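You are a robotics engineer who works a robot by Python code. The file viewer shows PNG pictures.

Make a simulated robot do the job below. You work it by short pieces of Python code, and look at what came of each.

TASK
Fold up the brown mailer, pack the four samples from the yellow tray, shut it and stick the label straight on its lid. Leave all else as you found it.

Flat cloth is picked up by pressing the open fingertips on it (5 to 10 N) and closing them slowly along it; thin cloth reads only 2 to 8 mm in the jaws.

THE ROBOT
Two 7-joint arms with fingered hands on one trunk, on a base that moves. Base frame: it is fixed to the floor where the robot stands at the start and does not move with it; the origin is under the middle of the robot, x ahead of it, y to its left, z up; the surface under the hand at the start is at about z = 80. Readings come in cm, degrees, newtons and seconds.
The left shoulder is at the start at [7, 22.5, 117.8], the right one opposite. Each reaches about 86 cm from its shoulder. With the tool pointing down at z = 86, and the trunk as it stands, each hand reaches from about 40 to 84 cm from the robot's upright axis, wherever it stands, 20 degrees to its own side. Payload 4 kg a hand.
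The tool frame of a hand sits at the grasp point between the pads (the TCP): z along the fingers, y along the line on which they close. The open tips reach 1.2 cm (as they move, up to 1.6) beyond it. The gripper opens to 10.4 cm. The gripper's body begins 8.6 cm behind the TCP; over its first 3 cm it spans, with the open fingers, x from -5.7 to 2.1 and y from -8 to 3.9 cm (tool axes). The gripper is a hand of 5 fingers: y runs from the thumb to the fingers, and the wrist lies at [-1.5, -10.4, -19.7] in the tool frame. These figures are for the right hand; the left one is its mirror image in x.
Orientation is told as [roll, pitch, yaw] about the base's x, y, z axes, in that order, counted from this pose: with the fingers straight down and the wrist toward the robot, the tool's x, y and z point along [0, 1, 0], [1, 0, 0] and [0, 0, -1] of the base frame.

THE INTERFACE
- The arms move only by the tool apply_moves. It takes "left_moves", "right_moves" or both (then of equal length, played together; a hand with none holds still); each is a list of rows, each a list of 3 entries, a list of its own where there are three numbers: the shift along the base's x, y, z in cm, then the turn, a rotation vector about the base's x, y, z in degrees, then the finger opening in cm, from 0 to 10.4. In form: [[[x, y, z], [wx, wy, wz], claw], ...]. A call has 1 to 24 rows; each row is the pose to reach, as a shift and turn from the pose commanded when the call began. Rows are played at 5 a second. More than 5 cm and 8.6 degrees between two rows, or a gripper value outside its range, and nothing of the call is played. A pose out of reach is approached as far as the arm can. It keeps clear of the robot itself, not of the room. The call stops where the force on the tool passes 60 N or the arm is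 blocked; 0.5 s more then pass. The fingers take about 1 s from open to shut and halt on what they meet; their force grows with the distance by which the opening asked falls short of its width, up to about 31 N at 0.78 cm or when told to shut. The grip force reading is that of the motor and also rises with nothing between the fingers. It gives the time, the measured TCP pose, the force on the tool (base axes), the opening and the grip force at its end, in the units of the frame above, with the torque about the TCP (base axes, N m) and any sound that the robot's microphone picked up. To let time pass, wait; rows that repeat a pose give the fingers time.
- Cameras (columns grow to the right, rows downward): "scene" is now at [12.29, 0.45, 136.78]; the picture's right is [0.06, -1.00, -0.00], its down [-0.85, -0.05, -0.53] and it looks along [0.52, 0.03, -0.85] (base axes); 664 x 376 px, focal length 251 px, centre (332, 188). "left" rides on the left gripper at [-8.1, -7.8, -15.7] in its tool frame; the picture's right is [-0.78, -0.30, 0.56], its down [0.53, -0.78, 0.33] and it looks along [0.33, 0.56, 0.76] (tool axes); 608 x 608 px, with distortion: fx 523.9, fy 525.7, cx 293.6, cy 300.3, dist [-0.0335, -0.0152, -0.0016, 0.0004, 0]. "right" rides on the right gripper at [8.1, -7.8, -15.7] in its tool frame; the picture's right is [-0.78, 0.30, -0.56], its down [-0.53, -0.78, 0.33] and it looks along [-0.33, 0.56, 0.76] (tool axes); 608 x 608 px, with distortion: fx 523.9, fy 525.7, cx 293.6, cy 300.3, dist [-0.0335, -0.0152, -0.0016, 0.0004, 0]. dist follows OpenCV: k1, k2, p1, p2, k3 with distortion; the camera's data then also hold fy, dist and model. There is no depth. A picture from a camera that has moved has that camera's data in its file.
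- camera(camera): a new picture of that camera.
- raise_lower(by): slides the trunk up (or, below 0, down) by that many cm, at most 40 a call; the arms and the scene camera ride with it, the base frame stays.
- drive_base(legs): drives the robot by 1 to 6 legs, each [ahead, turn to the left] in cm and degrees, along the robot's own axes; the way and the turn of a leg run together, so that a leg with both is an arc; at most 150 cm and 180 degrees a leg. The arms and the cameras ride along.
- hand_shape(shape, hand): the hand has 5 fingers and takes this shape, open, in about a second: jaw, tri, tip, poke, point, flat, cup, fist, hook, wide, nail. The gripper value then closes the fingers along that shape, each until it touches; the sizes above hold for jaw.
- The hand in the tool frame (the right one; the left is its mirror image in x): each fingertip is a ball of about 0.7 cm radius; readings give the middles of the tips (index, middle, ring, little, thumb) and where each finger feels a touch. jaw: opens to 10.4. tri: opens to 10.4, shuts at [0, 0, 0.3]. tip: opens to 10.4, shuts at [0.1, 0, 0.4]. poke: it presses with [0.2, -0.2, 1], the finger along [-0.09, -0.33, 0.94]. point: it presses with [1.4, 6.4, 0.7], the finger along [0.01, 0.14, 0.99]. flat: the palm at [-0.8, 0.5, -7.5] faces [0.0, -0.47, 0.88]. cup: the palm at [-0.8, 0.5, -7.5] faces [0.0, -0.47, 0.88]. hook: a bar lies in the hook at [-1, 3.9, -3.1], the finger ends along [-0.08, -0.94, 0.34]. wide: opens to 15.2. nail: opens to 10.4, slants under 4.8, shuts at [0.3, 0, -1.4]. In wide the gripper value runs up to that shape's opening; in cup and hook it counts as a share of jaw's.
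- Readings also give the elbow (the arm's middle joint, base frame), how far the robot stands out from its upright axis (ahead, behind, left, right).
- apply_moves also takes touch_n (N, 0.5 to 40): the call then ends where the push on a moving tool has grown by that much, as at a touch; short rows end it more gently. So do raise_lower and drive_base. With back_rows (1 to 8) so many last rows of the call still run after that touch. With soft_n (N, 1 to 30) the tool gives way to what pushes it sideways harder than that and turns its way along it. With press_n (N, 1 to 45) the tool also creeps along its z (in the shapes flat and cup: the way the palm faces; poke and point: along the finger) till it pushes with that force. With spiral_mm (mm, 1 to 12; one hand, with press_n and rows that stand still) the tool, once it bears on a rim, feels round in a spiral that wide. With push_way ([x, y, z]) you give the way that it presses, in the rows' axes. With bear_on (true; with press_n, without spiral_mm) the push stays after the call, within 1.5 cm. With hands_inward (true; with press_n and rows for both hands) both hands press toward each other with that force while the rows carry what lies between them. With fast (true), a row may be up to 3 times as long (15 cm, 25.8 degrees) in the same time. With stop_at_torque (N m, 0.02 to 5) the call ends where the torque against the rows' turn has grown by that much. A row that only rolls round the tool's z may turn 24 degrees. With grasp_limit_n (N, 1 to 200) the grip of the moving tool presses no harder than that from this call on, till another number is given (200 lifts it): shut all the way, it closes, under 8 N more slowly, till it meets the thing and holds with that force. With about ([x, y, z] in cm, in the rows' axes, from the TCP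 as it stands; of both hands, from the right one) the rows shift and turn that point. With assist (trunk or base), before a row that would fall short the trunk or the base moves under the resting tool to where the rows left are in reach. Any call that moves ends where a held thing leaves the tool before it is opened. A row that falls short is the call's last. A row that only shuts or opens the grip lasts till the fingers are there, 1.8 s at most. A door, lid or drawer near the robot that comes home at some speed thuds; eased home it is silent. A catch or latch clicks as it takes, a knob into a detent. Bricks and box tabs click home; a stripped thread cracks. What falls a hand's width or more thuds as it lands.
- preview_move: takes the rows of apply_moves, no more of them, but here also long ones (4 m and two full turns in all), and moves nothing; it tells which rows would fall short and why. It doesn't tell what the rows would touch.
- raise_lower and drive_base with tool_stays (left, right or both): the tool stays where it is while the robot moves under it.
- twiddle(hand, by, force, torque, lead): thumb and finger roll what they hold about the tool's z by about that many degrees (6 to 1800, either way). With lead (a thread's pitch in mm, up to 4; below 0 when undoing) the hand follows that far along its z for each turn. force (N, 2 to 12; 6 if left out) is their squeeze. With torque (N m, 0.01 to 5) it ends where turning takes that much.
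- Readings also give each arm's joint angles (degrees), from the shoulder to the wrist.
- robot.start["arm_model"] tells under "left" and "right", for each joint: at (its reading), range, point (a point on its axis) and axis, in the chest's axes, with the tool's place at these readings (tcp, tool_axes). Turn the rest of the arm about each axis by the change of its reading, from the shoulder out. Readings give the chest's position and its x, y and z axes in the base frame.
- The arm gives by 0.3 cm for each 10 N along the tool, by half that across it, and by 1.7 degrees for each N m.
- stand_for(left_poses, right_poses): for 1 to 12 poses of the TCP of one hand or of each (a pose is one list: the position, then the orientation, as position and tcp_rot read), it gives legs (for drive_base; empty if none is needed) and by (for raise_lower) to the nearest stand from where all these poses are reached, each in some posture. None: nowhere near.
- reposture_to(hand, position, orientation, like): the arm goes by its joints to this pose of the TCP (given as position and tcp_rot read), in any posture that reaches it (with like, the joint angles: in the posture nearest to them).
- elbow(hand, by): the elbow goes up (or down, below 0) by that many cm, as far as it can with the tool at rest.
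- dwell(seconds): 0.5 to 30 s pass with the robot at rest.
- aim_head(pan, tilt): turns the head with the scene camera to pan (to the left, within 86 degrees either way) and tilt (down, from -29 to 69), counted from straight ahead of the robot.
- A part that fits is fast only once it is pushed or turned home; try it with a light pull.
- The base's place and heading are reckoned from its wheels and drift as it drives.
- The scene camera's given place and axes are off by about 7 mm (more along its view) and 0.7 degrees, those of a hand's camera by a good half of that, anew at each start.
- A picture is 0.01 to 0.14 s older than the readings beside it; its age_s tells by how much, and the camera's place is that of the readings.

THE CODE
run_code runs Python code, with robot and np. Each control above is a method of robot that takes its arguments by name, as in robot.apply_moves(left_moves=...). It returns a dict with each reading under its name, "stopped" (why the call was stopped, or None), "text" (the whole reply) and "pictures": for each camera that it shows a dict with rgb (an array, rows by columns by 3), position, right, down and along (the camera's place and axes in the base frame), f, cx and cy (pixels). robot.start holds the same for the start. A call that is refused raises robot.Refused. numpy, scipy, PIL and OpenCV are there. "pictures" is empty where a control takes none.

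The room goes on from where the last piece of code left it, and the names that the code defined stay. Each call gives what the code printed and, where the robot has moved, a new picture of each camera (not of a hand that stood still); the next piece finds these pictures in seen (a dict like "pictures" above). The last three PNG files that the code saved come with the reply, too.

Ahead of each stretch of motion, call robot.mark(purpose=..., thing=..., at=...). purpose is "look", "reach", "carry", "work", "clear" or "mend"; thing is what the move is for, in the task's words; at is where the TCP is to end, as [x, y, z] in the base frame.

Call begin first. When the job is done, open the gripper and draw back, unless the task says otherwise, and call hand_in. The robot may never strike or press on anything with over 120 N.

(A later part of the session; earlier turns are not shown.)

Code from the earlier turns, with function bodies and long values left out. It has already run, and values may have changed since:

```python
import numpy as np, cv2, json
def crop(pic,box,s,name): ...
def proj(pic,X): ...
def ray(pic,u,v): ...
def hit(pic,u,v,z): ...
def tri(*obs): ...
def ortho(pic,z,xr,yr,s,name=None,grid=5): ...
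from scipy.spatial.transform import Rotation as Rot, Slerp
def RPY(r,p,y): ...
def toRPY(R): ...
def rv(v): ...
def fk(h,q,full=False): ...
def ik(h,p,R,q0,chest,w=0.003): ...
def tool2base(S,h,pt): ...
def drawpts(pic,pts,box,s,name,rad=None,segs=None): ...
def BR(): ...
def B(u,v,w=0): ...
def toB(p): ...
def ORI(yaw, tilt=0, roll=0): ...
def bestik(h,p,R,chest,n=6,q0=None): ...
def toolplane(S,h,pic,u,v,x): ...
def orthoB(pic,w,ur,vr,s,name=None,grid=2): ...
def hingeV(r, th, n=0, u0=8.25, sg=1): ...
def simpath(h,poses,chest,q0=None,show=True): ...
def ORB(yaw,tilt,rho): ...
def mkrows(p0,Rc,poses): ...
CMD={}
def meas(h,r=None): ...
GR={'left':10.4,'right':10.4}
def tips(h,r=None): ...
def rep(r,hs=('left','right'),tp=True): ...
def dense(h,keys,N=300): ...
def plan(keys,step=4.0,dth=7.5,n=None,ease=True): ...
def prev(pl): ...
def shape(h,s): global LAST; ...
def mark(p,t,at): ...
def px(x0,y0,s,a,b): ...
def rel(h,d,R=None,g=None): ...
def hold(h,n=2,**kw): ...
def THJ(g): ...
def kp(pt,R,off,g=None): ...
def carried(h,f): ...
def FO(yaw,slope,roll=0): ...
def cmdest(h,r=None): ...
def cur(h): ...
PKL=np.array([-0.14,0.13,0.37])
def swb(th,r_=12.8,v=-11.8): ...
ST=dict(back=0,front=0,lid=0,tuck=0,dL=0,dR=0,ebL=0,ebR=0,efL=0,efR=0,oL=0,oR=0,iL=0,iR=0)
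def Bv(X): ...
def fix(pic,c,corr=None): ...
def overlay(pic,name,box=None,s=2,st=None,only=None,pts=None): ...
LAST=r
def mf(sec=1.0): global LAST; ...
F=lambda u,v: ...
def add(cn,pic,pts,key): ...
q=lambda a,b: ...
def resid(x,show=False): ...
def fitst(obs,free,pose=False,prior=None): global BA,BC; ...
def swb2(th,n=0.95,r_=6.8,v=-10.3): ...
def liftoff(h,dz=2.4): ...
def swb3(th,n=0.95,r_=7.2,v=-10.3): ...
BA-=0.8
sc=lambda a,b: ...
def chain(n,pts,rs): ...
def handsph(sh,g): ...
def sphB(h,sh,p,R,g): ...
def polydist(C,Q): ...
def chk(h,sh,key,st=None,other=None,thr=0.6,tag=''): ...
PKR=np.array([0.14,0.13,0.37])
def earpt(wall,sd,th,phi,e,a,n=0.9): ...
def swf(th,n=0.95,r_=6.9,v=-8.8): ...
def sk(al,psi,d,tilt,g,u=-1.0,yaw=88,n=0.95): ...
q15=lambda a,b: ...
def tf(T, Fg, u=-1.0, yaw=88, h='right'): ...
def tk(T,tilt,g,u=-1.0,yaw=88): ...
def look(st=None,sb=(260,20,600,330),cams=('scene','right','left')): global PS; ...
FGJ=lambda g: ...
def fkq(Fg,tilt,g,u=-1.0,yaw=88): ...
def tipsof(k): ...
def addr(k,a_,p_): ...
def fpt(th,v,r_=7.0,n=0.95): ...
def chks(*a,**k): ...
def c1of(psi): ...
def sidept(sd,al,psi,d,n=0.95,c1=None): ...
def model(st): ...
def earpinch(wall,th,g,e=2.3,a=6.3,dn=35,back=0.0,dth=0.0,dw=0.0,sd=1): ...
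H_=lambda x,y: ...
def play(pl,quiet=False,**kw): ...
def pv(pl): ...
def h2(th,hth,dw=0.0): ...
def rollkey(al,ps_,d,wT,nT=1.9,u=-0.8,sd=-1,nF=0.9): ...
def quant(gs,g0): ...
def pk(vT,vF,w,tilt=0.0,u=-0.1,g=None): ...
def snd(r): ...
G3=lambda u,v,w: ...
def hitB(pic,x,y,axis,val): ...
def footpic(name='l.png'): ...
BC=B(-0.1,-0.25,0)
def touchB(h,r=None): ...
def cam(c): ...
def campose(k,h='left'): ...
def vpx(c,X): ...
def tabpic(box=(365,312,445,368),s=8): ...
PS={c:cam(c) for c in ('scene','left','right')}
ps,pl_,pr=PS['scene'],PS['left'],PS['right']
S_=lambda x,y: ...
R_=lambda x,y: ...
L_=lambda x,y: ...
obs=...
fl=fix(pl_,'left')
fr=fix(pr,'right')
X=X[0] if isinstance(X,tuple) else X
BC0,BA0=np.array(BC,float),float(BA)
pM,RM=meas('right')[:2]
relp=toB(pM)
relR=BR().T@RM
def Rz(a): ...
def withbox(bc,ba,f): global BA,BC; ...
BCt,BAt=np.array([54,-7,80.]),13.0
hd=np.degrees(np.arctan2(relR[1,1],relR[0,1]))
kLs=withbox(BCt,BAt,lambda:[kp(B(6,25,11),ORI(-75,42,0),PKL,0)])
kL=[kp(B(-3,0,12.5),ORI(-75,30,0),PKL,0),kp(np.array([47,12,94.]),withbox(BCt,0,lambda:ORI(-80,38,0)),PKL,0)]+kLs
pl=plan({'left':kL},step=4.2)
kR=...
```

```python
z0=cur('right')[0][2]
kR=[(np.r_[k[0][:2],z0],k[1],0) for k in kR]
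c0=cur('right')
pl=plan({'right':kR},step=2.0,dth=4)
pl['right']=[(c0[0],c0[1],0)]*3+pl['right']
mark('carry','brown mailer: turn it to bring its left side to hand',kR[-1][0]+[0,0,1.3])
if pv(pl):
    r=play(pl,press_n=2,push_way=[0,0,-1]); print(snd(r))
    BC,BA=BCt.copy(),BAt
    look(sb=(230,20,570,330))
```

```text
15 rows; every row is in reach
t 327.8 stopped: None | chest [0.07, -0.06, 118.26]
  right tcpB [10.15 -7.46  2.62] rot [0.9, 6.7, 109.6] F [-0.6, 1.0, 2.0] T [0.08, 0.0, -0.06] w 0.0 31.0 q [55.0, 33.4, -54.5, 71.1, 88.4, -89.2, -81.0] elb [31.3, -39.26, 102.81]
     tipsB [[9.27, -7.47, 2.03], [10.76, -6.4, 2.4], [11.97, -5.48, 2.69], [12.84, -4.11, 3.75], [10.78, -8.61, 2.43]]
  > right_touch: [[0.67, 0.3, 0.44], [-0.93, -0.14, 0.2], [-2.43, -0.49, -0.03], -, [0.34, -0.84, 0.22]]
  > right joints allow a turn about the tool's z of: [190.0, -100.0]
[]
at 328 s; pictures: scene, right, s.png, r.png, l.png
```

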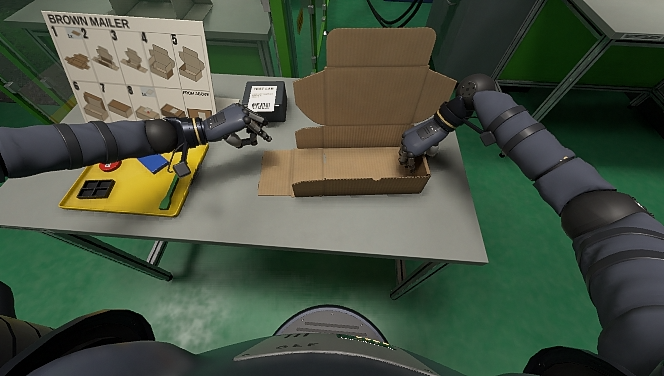

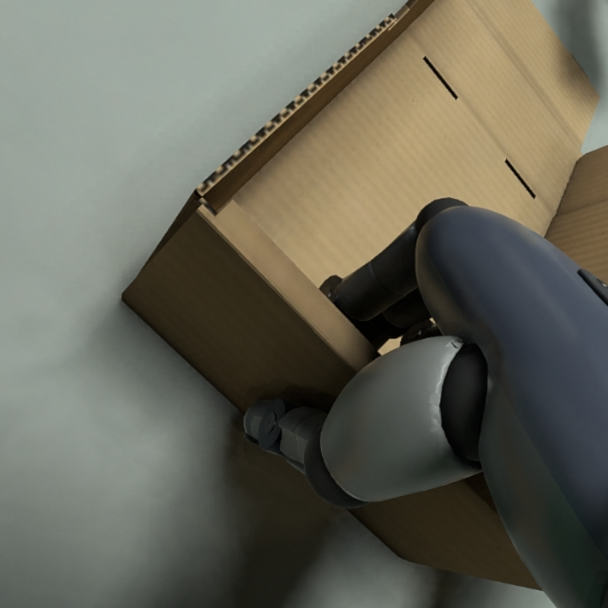

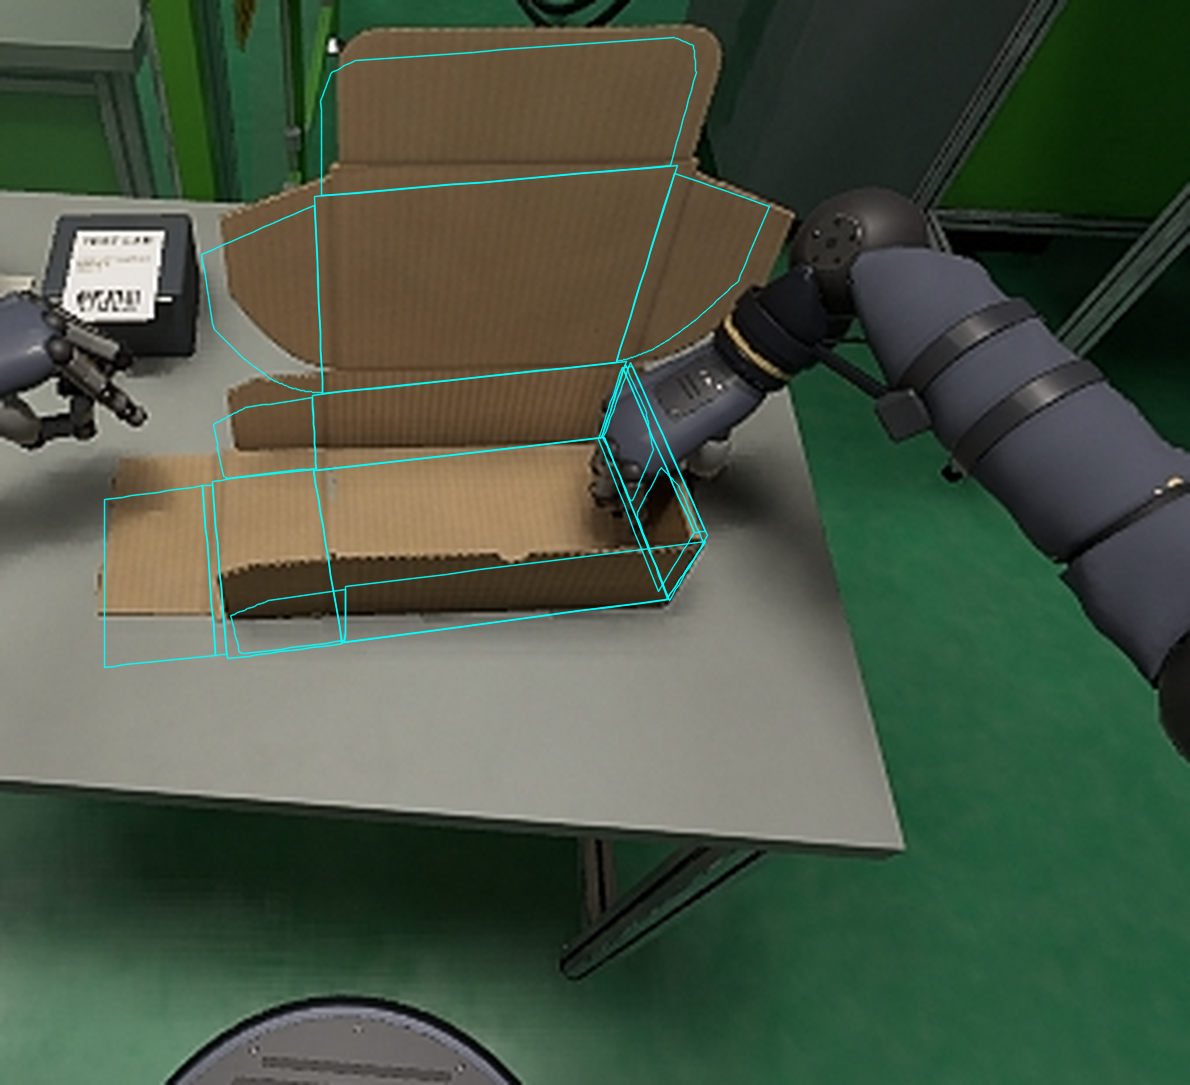

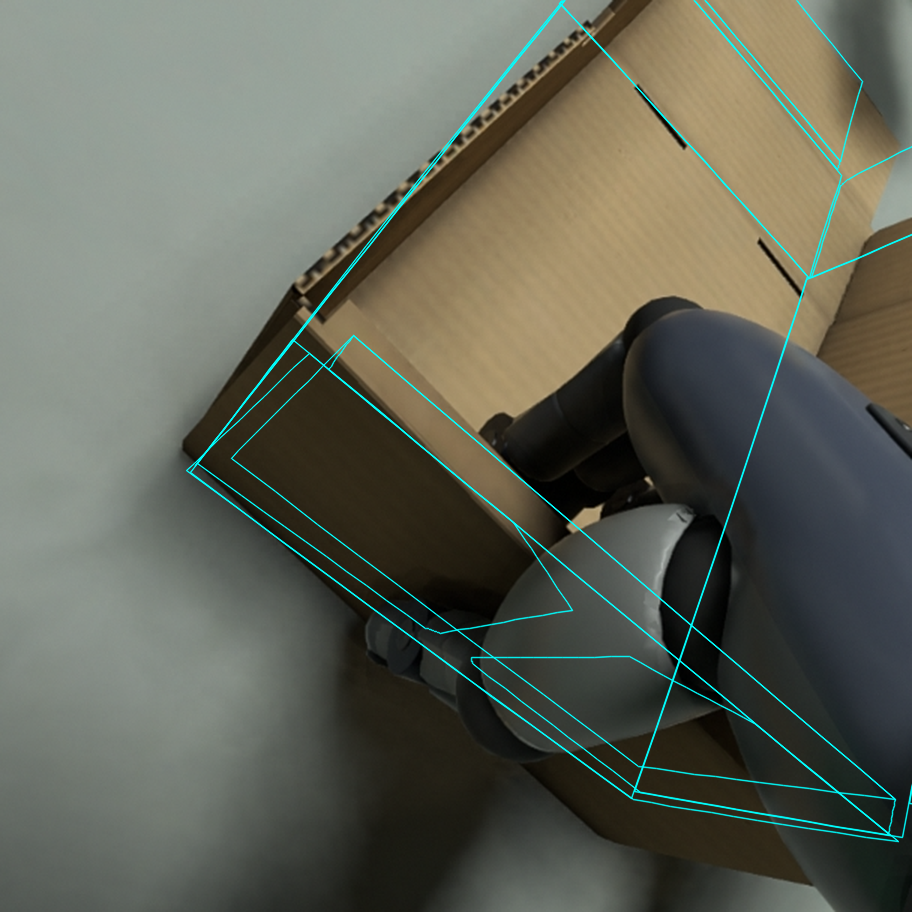

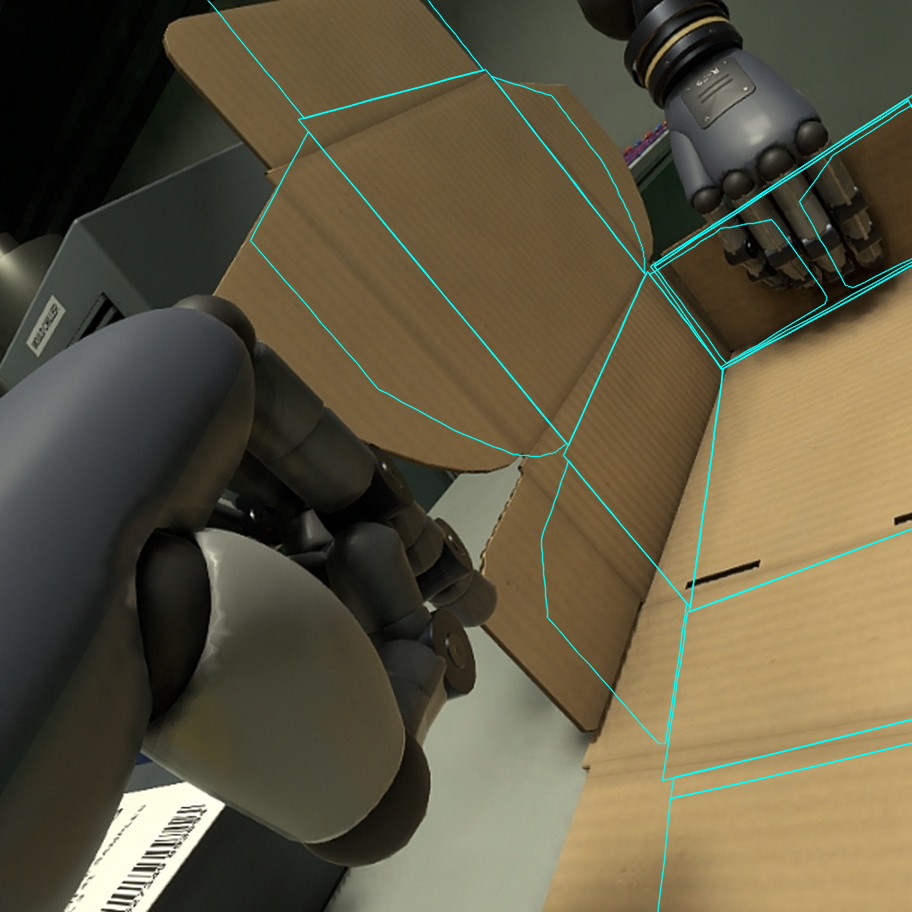

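```python
BC=np.array([55.5,-7,80.]);BA=5.
look(sb=(230,20,480,260))
print(LAST['text'])
```

```text
clock: 327.8
left_position: [54.39, 19.07, 90.95]
left_tcp_rot: [0.1, -42.1, -62.2]
left_ft_force: [0.7, -0.5, -0.5]
left_ft_torque: [0.0, -0.01, -0.01]
left_gripper_width: 0.0
left_gripper_force: 0.1
left_shape: poke
left_fingertips: [[-0.29, -0.02, 0.26], [0.83, -0.4, -4.61], [2.49, -0.71, -5.44], [3.6, -0.9, -6.21], [-0.59, -0.36, -4.13]]
left_joint angles: [82.4, 63.4, -115.8, 94.3, 25.7, 33.8, 46.7]
left_elbow: [23.08, 51.09, 115.19]
right_position: [54.83, -19.3, 82.62]
right_tcp_rot: [0.9, 6.7, 109.6]
right_ft_force: [-0.6, 1.0, 2.0]
right_ft_torque: [0.08, 0.0, -0.06]
right_gripper_width: 0.0
right_gripper_force: 31.0
right_shape: jaw
right_fingertips: [[0.6, 0.69, 0.52], [-1.19, 0.32, 0.17], [-2.69, 0.05, -0.12], [-4.26, 0.25, -1.23], [0.38, -1.22, 0.34]]
right_touch: [[0.67, 0.3, 0.44], [-0.93, -0.14, 0.2], [-2.43, -0.49, -0.03], -, [0.34, -0.84, 0.22]]
right_joint angles: [55.0, 33.4, -54.5, 71.1, 88.4, -89.2, -81.0]
right_elbow: [31.3, -39.26, 102.81]
right joints allow a turn about the tool's z of: [190.0, -100.0]
trunk travel left (down, up): [-67.8, 26.2]
robot x, y, heading: [0.06, -0.21, -0.1]
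stands out: [64.8, 27.0, 58.5, 47.2]
chest position: [0.07, -0.06, 118.26]
chest axes: [[1.0, 0.0, -0.0001], [0.0, 1.0, -0.0003], [0.0001, 0.0003, 1.0]]
head pan, tilt: [3.6, 58.3]
at 328 s; pictures: s.png, r.png, l.png
```

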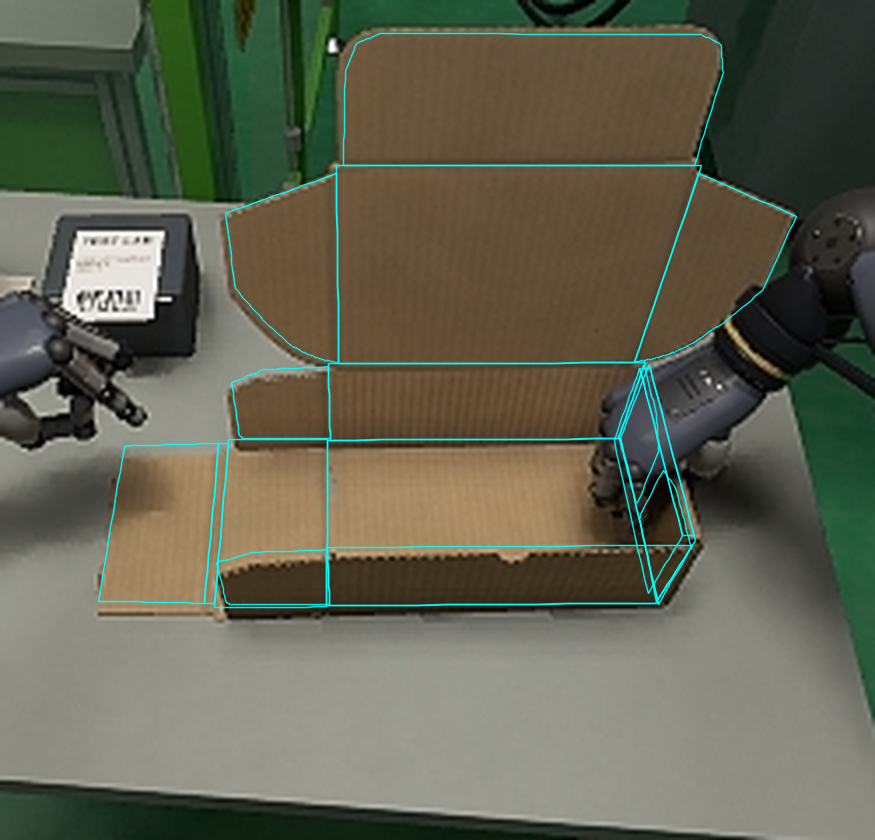

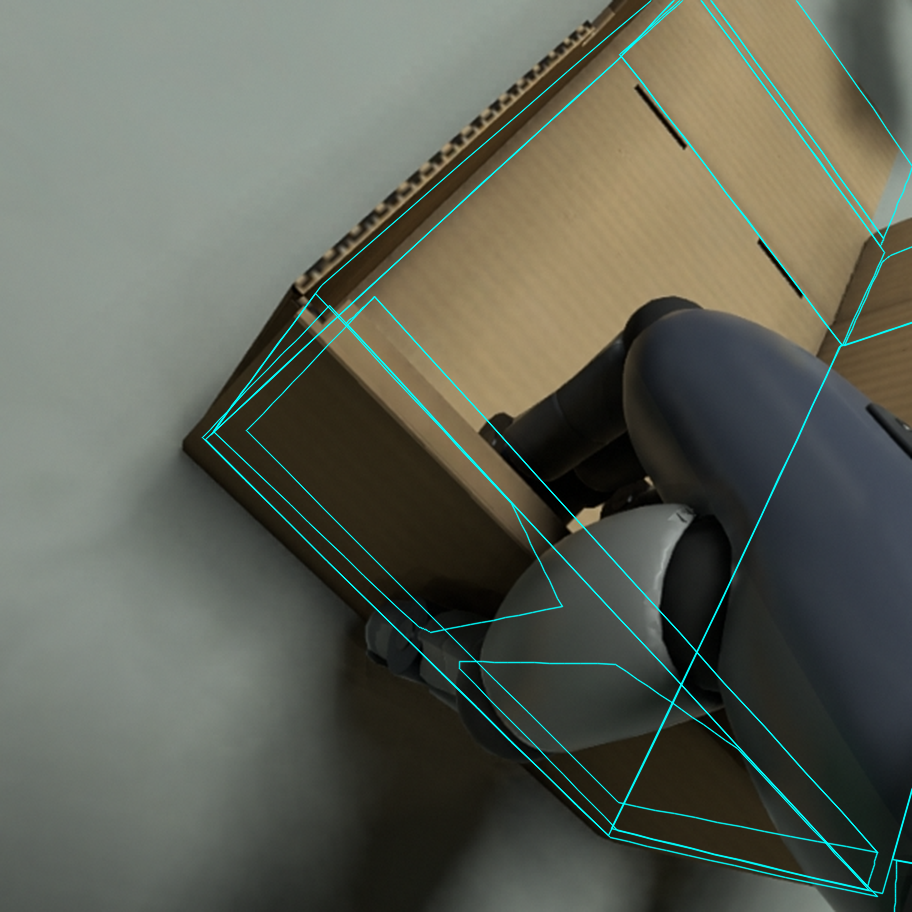

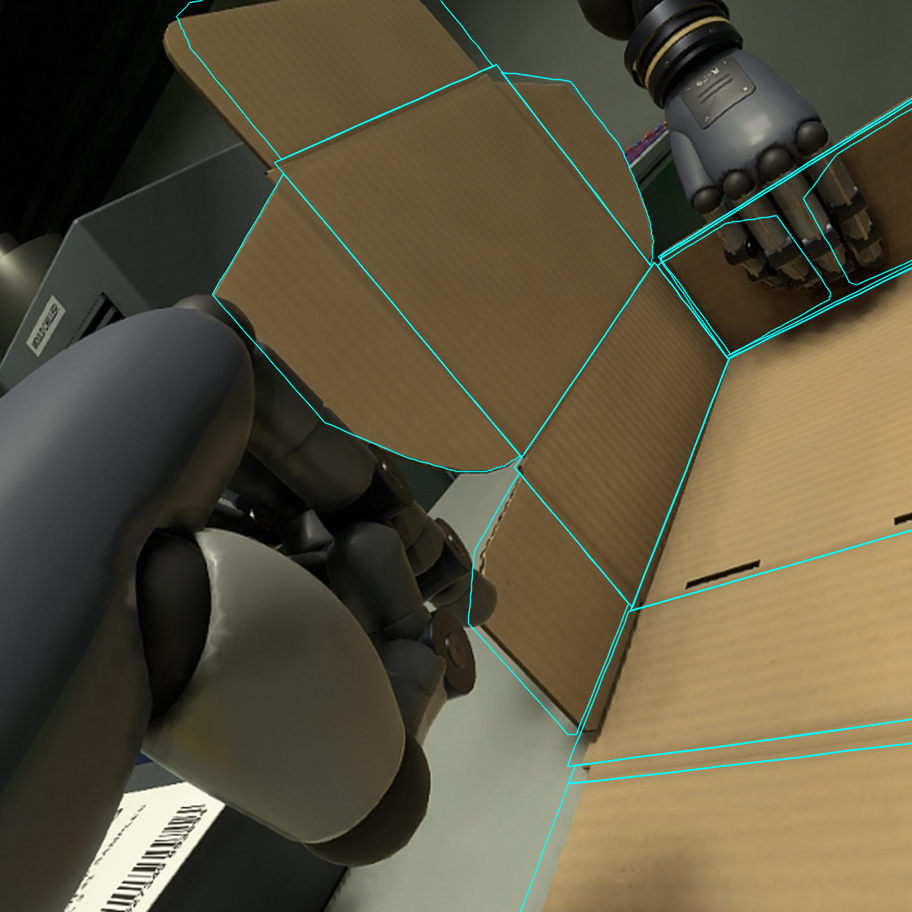

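```python
sc=lambda x,y:(230+(x)/3.5-.5,20+(y)/3.5-.5)
hc=lambda x,y:(x/1.5-.5,y/1.5-.5)
M=model(ST); print(M['iL'].round(2), M['dL'].round(2)); print(M.keys())
obs=[('scene',PS['scene'],F(-7.7,29.6),sc(100,614)),
('scene',PS['scene'],('dL',6),sc(221,216)),('scene',PS['scene'],('dR',6),sc(794,213)),
('scene',PS['scene'],G3(-8.5,-12.8,0),sc(669,603)),
('right',PS['right'],F(-6.05,12.25),hc(636,85)),('right',PS['right'],F(-2.7,12.25),hc(686,147)),('right',PS['right'],F(2.7,12.25),hc(760,240)),('right',PS['right'],F(6.05,12.25),hc(803,295)),
('right',PS['right'],G3(-8.5,-12.8,0),hc(183,447)),
('left',PS['left'],F(6.05,12.25),hc(686,589)),('left',PS['left'],F(2.7,12.25),hc(759,567)),('left',PS['left'],F(-2.7,12.25),hc(895,524)),
]
obs[0]=('scene',PS['scene'],('iL',2),sc(100,614))
obs.append(('scene',PS['scene'],('iL',1),sc(120,459)))
fitst(obs,['back'],pose=True)
look(sb=(230,20,480,260))
```

```text
[[ 7.95 21.85  0.24]
 [ 7.7  29.85  0.24]
 [-7.7  29.85  0.24]
 [-7.95 21.85  0.24]] [[ 8.66 11.55  8.68]
 [ 8.68 12.75  8.98]
 [ 8.71 14.05  9.58]
 [ 8.75 15.25 10.48]
 [ 8.85 16.95 12.48]
 [ 8.99 18.85 15.47]
 [ 9.28 18.85 21.26]
 [ 9.41 11.55 23.96]]
dict_keys(['base', 'back', 'ebL', 'ebR', 'lid', 'dL', 'dR', 'tuck', 'front', 'efL', 'efR', 'oL', 'iL', 'oR', 'iR', 'sR', 'sL'])
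{'back': np.float64(86.0)} [55.09 -7.14 80.  ] 6.55 res 2.4 1.0
at 328 s; pictures: s.png, r.png, l.png
```

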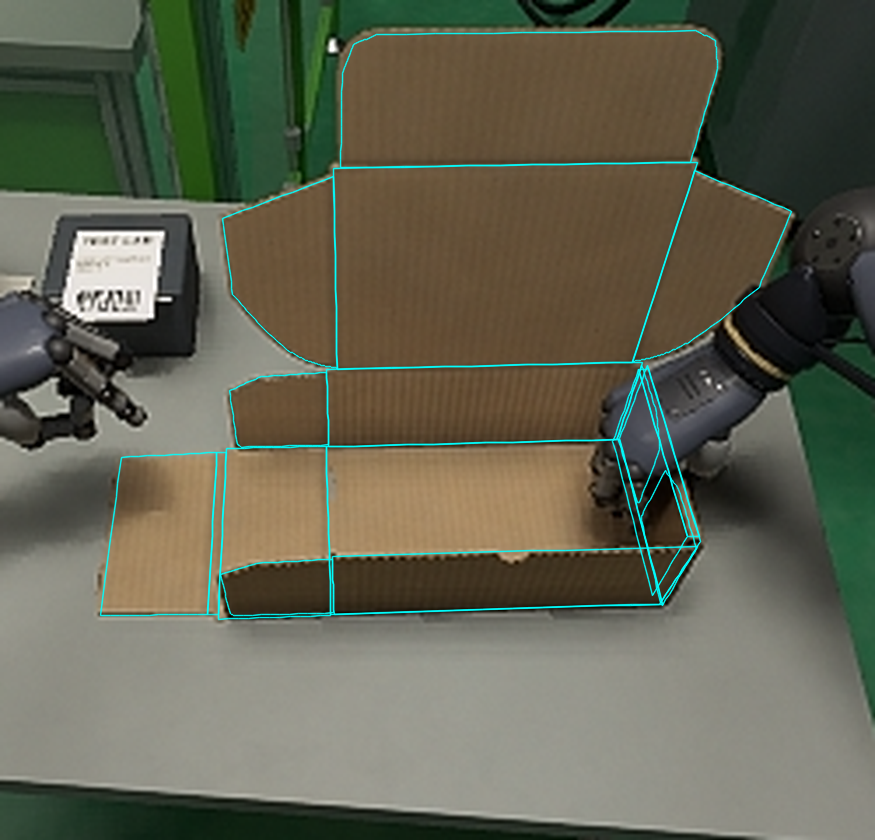

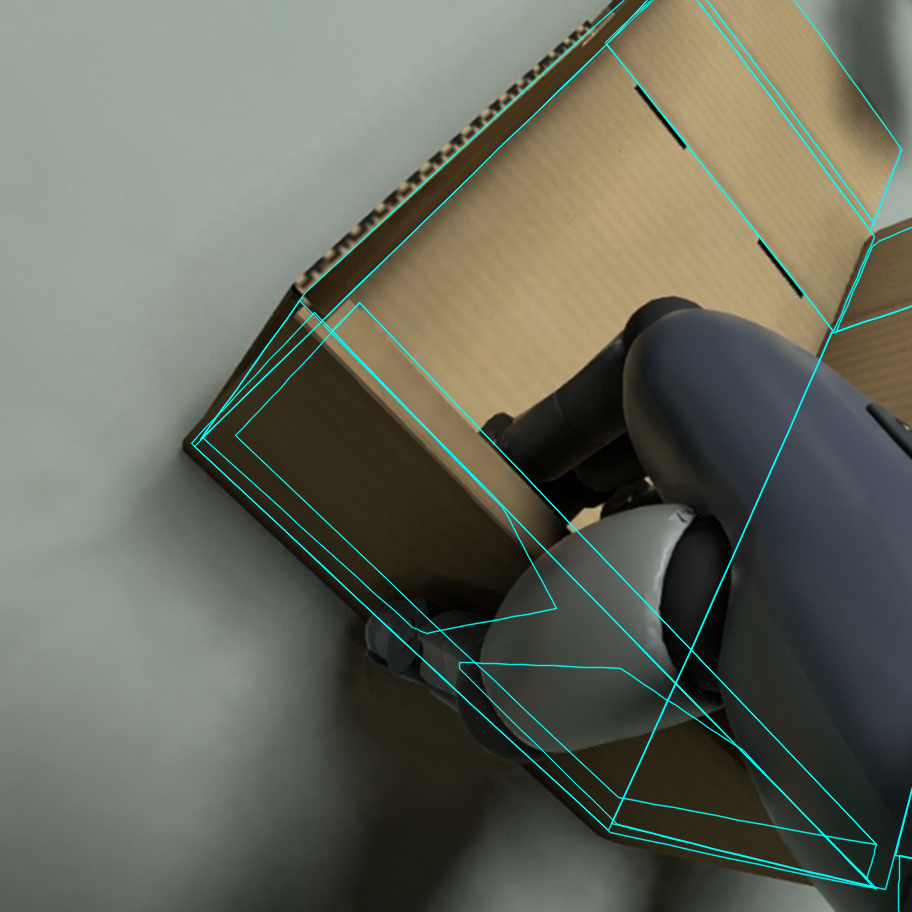

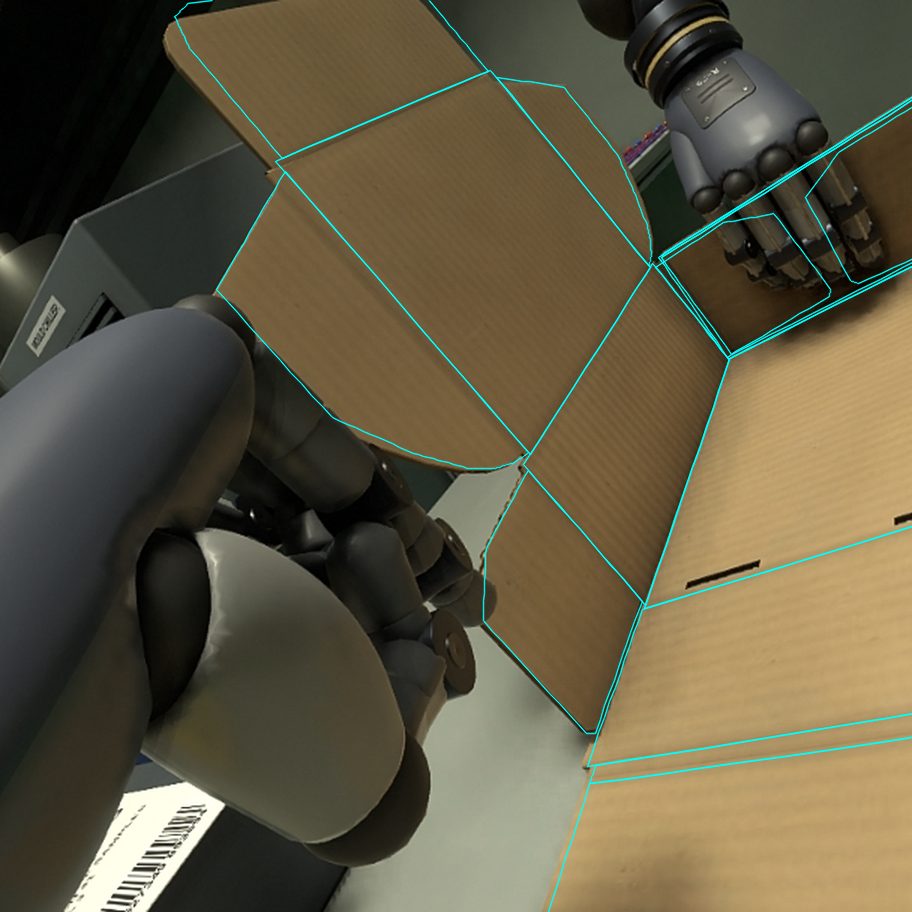

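```python
print(PKL,PKR, THJ(4),FGJ(4))
def clr(h,sh,key,st,skip=()):
    s_=dict(ST); s_.update(st or {}); N,C,Rr_=sphB(h,sh,*key); best=(9,'')
    for k,Q in model(s_).items():
        d=polydist(C,Q)-Rr_
        for i in np.argsort(d)[:40]:
            if any(k==a and (b is None or N[i].startswith(b)) for a,b in skip): continue
            if d[i]<best[0]: best=(round(float(d[i]),2),k+'/'+N[i])
            break
    return best
N,C,Rr_=sphB('left','poke',*cur('left'),0); print(sorted(set(N)))
for yaw in (-60,-75,-90):
  for tilt in (42,50,58):
    out=[]
    for ph in (-8,0,30,60,90,122):
        k=kp(earpt('back','L',86,ph,6.0,6.2,1.0),ORI(yaw,tilt),PKL,0)
        out.append(chks('left','poke',k,dict(ebL=max(ph,0)),thr=0.8))
    print(yaw,tilt,out)
```

```text
[-0.14  0.13  0.37] [0.14 0.13 0.37] [ 0.   -2.68  0.25] [0.   2.65 0.37]
['cam', 'idx', 'idxtip', 'kn', 'lit', 'littip', 'mid', 'midtip', 'palm', 'ring', 'ringtip', 'stalk', 'th', 'thtip', 'wr', 'wrist']
-60 42 ['ebL/idx 0.5; ebL/th 0.7', 'ebL/idx -0.2; ebL/idxtip 0.4', 'ebL/idx 0.0; ebL/idxtip 0.4', 'ebL/idx 0.3; ebL/idxtip 0.4', 'ebL/idx 0.4; ebL/idxtip 0.4', 'ebL/idx 0.5; ebL/idxtip 0.4']
-60 50 ['ebL/idx 0.4; ebL/th 0.7', 'ebL/idx -0.2; ebL/idxtip 0.4', 'ebL/idx 0.0; ebL/idxtip 0.4', 'ebL/idx 0.4; ebL/idxtip 0.4', 'ebL/idx 0.5; ebL/idxtip 0.4', 'ebL/idx 0.6; ebL/idxtip 0.4']
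-60 58 ['ebL/idx 0.3; ebL/th 0.7', 'ebL/idx -0.3; ebL/idxtip 0.4', 'ebL/idx 0.0; ebL/idxtip 0.4', 'ebL/idx 0.4; ebL/idxtip 0.4', 'ebL/idx 0.6; ebL/idxtip 0.4', 'ebL/idx 0.7; ebL/idxtip 0.4']
-75 42 ['ebL/idx 0.6', 'ebL/idx -0.1; ebL/idxtip 0.4', 'ebL/idx 0.1; ebL/idxtip 0.4', 'ebL/idx 0.4; ebL/idxtip 0.4', 'ebL/idx 0.5; ebL/idxtip 0.4', 'ebL/idx 0.6; ebL/idxtip 0.4']
-75 50 ['ebL/idx 0.6', 'ebL/idx -0.1; ebL/idxtip 0.4', 'ebL/idx 0.2; ebL/idxtip 0.4', 'ebL/idx 0.4; ebL/idxtip 0.4', 'ebL/idx 0.6; ebL/idxtip 0.4', 'ebL/idx 0.6; ebL/idxtip 0.4']
-75 58 ['ebL/idx 0.6', 'ebL/idx -0.1; ebL/idxtip 0.4', 'ebL/idx 0.2; ebL/idxtip 0.4', 'ebL/idx 0.5; ebL/idxtip 0.4', 'ebL/idx 0.6; ebL/idxtip 0.4', 'ebL/idx 0.7; ebL/idxtip 0.4']
-90 42 ['ebL/idx 0.8', 'ebL/idx 0.0; ebL/idxtip 0.4', 'ebL/idx 0.3; ebL/idxtip 0.4', 'ebL/idx 0.4; ebL/idxtip 0.4', 'ebL/idx 0.5; ebL/idxtip 0.4; dL/kn 0.6; dL/lit 0.7', 'ebL/idx 0.5; ebL/idxtip 0.4; dL/kn 0.2; dL/palm 0.4; dL/lit 0.3']
-90 50 ['', 'ebL/idx 0.0; ebL/idxtip 0.4', 'ebL/idx 0.3; ebL/idxtip 0.4', 'ebL/idx 0.5; ebL/idxtip 0.4', 'ebL/idx 0.6; ebL/idxtip 0.4', 'ebL/idx 0.6; ebL/idxtip 0.4; dL/kn 0.2; dL/palm 0.4; dL/lit 0.3']
-90 58 ['', 'ebL/idx 0.0; ebL/idxtip 0.4', 'ebL/idx 0.4; ebL/idxtip 0.4', 'ebL/idx 0.6; ebL/idxtip 0.4', 'ebL/idx 0.7; ebL/idxtip 0.4', 'ebL/idx 0.7; ebL/idxtip 0.4; dL/kn 0.1; dL/lit 0.2']
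at 328 s; pictures: none, as the robot has not moved
```

```python
CMD.pop('right',None)
print(toB(meas('right')[0]), toB(meas('left')[0]), GR)
RF=ORI(10,0)
pF=B(-8.65+0.22,-3.0,5.2)
kr=[rel('right',[0,0,3],g=2.8),rel('right',[-0.5,0,8.6],g=2.8),(B(-6,-7.5,13),ORI(50,0),3.0),(pF+[0,0,6.3],RF,3.2),(pF,RF,3.2)]
OE=ORI(-75,46)
kl=[kp(B(5,22.5,10.5),OE,PKL,0),kp(B(10.0,21.3,8.3),OE,PKL,0),kp(earpt('back','L',86,-8,6.1,6.2,1.0),OE,PKL,0)]
GRs=dict(GR); GR['right']=2.8
pl=plan({'right':kr,'left':kl}); GR.update(GRs)
print(len(pl['right']))
for a,b in zip(pl['right'],pl['left']):
    print(toB(a[0]).round(1),chks('right','jaw',a,{},other=('poke',*b),thr=0.7),'|',toB(b[0]).round(1),chks('left','poke',b,{},thr=0.7))
pv(pl)
```

```text
[ -1.64554906 -12.05311049   2.62      ] [ 2.296278   26.11641268 10.95      ] {'left': 0.0, 'right': 0.0}
18
[ -1.6 -12.1   4.5] oR/th 0.5; sR/th 0.5 | [ 2.5 25.8 10.9] 
[ -1.8 -12.1   8.3]  | [ 2.9 25.1 10.9] 
[ -2.2 -12.1  11.3]  | [ 3.3 24.4 10.9] 
[ -2.7 -11.8  11.8]  | [ 3.9 23.7 10.8] 
[ -3.2 -11.4  12.2]  | [ 4.4 23.2 10.7] 
[ -3.7 -10.8  12.5]  | [ 5.1 22.9 10.7] 
[ -4.3 -10.   12.7]  | [ 5.9 22.6 10.5] 
[-4.8 -9.2 12.9]  | [ 6.6 22.5 10.3] 
[-5.4 -8.4 13. ]  | [ 7.4 22.3 10. ] 
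[-5.9 -7.7 13. ]  | [ 8.1 22.2  9.7] 
[-6.4 -6.9 13. ]  | [ 8.9 22.1  9.3] 
[-7.  -5.9 12.9]  | [ 9.5 21.9  8.9] 
[-7.5 -4.8 12.7]  | [10.1 21.6  8.4] 
[-8.  -3.9 12.4]  | [10.4 21.1  7.9] 
[-8.3 -3.2 12. ]  | [10.5 20.4  7.5] 
[-8.4 -3.  10.9]  | [10.6 19.7  7.1] 
[-8.4 -3.   7.1]  | [10.6 19.   6.7] 
[-8.4 -3.   5.2]  | [10.6 18.7  6.5] ebL/idx 0.7
18 rows; every row is in reach
at 328 s; pictures: scene
```

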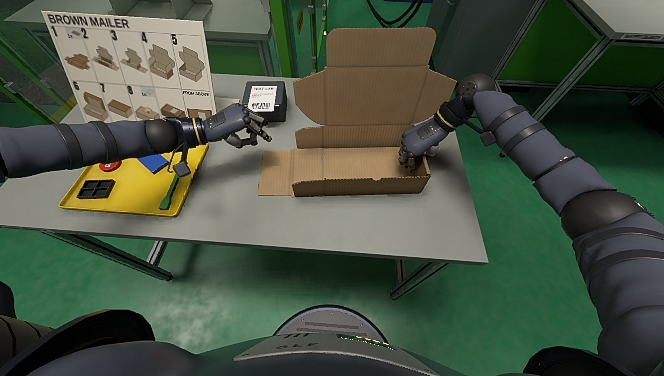

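```python
mark('reach','brown mailer front wall (to hold it) and back-left ear',pF)
pr=cur('right'); plf=cur('left')
pl2={'right':[(pr[0],pr[1],2.8)]+pl['right'],'left':[(plf[0],plf[1],0.)]+pl['left']}
r=play(pl2)
look(sb=(230,20,480,260))
```

```text
t 333.6 stopped: None | chest [0.06, -0.08, 118.25]
  right tcpB [-8.52 -2.96  5.11] rot [-0.2, -0.1, 16.7] F [1.1, 0.4, 0.7] T [-0.01, 0.0, 0.0] w 3.26 0.0 q [36.1, 39.7, -55.0, 123.3, 26.4, -80.7, 47.3] elb [23.5, -42.19, 97.61]
     tipsB [[-6.37, -2.01, 4.73], [-6.06, -3.64, 4.7], [-5.68, -5.31, 5.12], [-5.33, -6.72, 6.36], [-10.93, -3.34, 4.8]]
  left tcpB [10.58 18.48  6.7 ] rot [-0.2, -46.0, -68.6] F [-0.3, -0.1, 0.1] T [0.01, -0.03, -0.02] w 0.0 0.1 q [73.6, 38.5, -111.3, 60.8, 26.1, 49.5, 51.0] elb [32.59, 41.3, 110.2]
     tipsB [[10.34, 18.24, 6.51], [10.48, 22.17, 9.61], [11.88, 23.38, 9.96], [12.78, 24.32, 10.36], [9.2, 21.45, 9.31]]
  > left joints allow a turn about the tool's z of: [260.0, -50.0]
  > right joints allow a turn about the tool's z of: [50.0, -220.0]
at 334 s; pictures: scene, right, left, s.png, r.png, l.png
```

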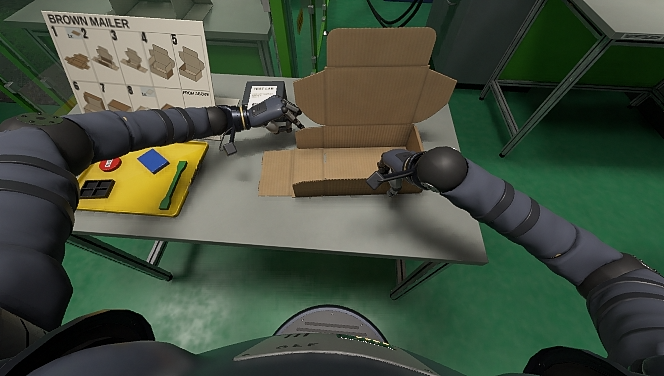

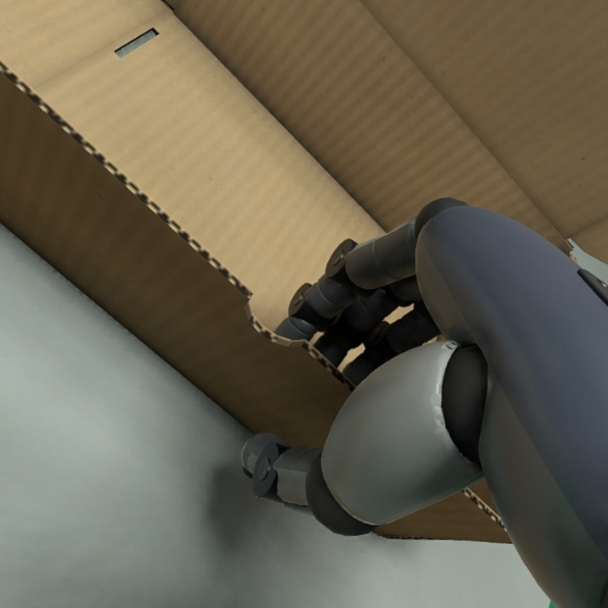

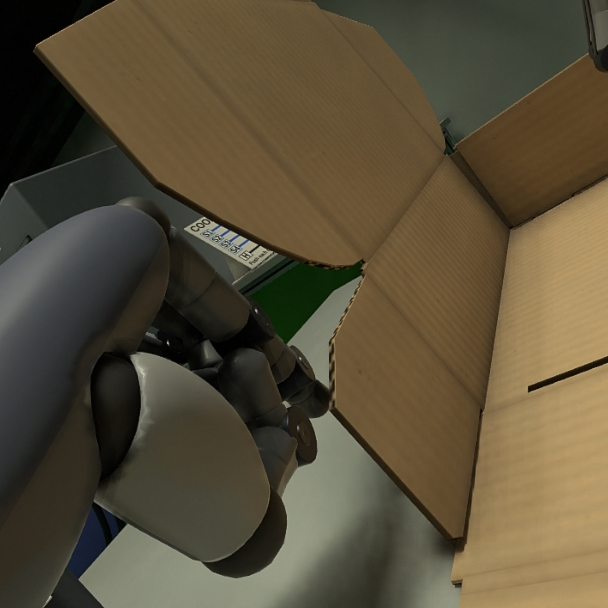

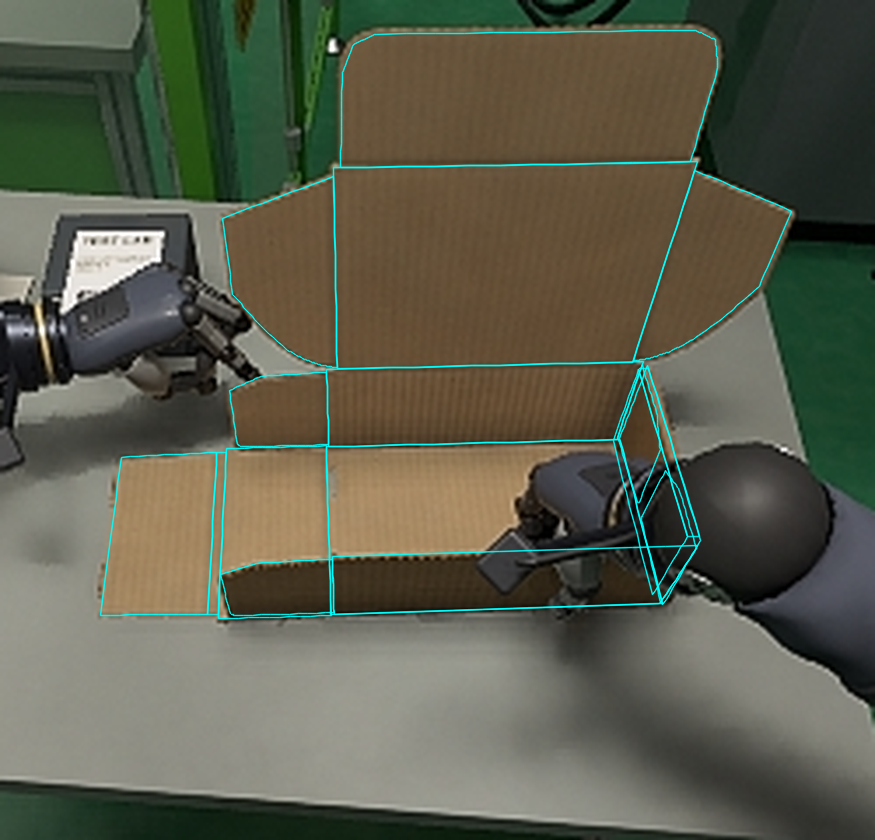

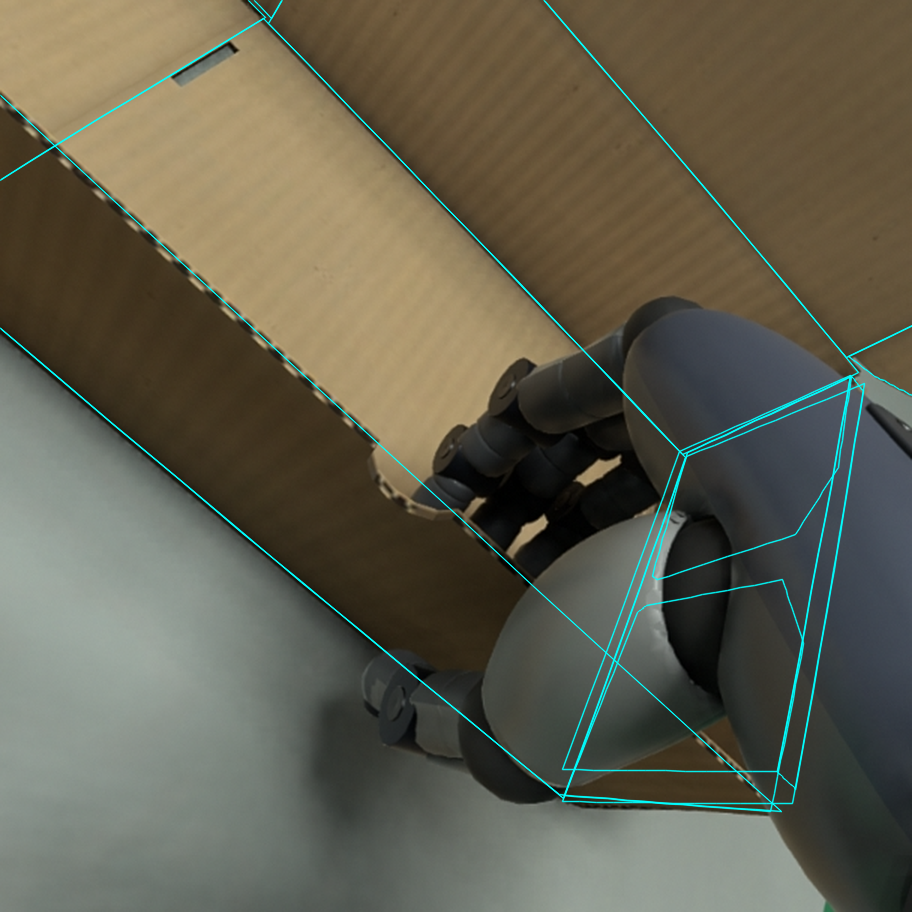

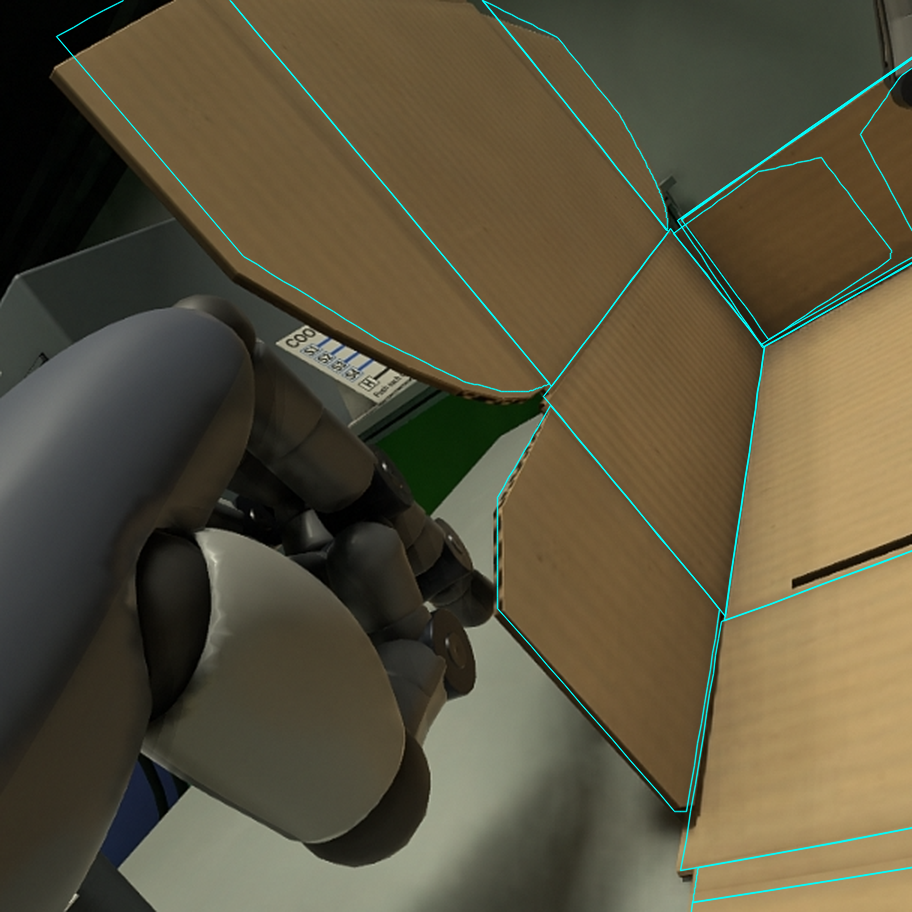

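```python
mark('work','hold brown mailer down by its front wall',pF)
p,R=cur('right')
r=play({'right':[(p,R,0.0)]},grasp_limit_n=200)
r=play({'right':[(p,R,0.0)]*5},press_n=20,bear_on=True)
print(touchB('right'))
print(model(ST)['ebL'].round(1))
kl=[kp(earpt('back','L',86,ph,6.0,6.0,0.92),OE,PKL,0) for ph in (5,25,45,65,85,100,115,129)]
plE=plan({'left':kl},step=2.0); print(len(plE['left'])); pv(plE)
```

```text
t 335.9 stopped: None | chest [0.09, -0.09, 118.25]
  right tcpB [-8.5  -2.94  5.11] rot [-0.2, -0.3, 16.8] F [0.2, 1.0, 0.6] T [0.07, -0.07, 0.07] w 0.0 30.9 q [36.0, 39.7, -55.0, 123.4, 26.4, -80.5, 47.3] elb [23.5, -42.19, 97.61]
     tipsB [[-8.25, -2.31, 4.71], [-8.1, -3.66, 4.68], [-8.02, -5.61, 5.05], [-7.71, -7.08, 6.33], [-9.3, -3.02, 4.76]]
  > left_mean force: [0.04, 0.03, 0.01]
  > right_mean force: [0.11, -0.1, 0.21]
  > right_touch: [[0.59, -0.02, 0.44], [-0.8, -0.24, 0.41], [-2.66, -0.51, -0.09], -, [0.07, -0.4, 0.2]]
  > right joints allow a turn about the tool's z of: [50.0, -220.0]
t 337.1 stopped: None | chest [-0.15, 0.05, 118.47]
  right tcpB [-8.33 -2.84  5.08] rot [-0.1, -0.8, 17.0] F [-1.7, -1.1, 21.4] T [0.03, 0.0, 0.09] w 0.0 31.3 q [35.6, 39.8, -55.0, 123.0, 25.7, -79.4, 47.1] elb [23.26, -42.68, 97.74]
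     tipsB [[-8.07, -2.2, 4.68], [-8.03, -3.57, 4.75], [-7.94, -5.56, 5.11], [-7.53, -6.98, 6.3], [-9.12, -2.92, 4.72]]
  > left_mean force: [-0.1, -0.01, 0.33]
  > right_mean force: [-1.81, -0.78, 14.58]
  > right_still pressing with: 20
  > right_touch: [[0.56, 0.04, 0.37], [-0.8, -0.32, 0.33], [-2.57, -0.49, 0.08], -, [0.02, -0.38, 0.26]]
  > right joints allow a turn about the tool's z of: [50.0, -220.0]
[[-8.38, -2.28, 4.71], [-8.49, -3.68, 4.75], [-8.34, -5.46, 5.0], None, [-8.7, -2.89, 4.81]]
[[ 8.3 12.4  0.5]
 [ 8.8 12.4  8.3]
 [ 8.8 17.5  8. ]
 [ 8.7 20.1  6.7]
 [ 8.3 20.1  0.8]
 [ 8.3 19.8  0.5]]
9
9 rows; every row is in reach
at 337 s; pictures: scene, right
```

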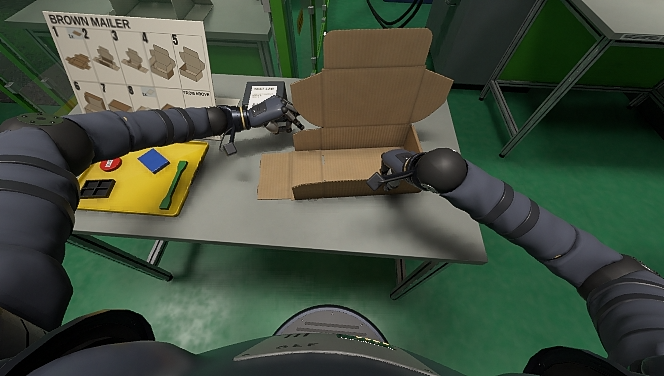

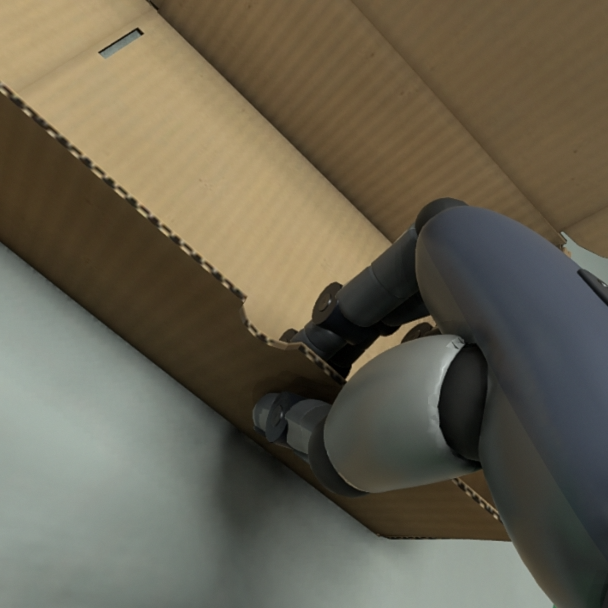

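```python
def turnabout(pt,da):
    global BC,BA
    c=B(*pt); d=BC-c; d[2]=0; BC=np.array([c[0],c[1],80.])+rv([0,0,da])@d; BA+=da
turnabout((-8.6,-3,0),3.0)
look(sb=(230,20,480,260))
```

```text
at 337 s; pictures: s.png, r.png, l.png
```

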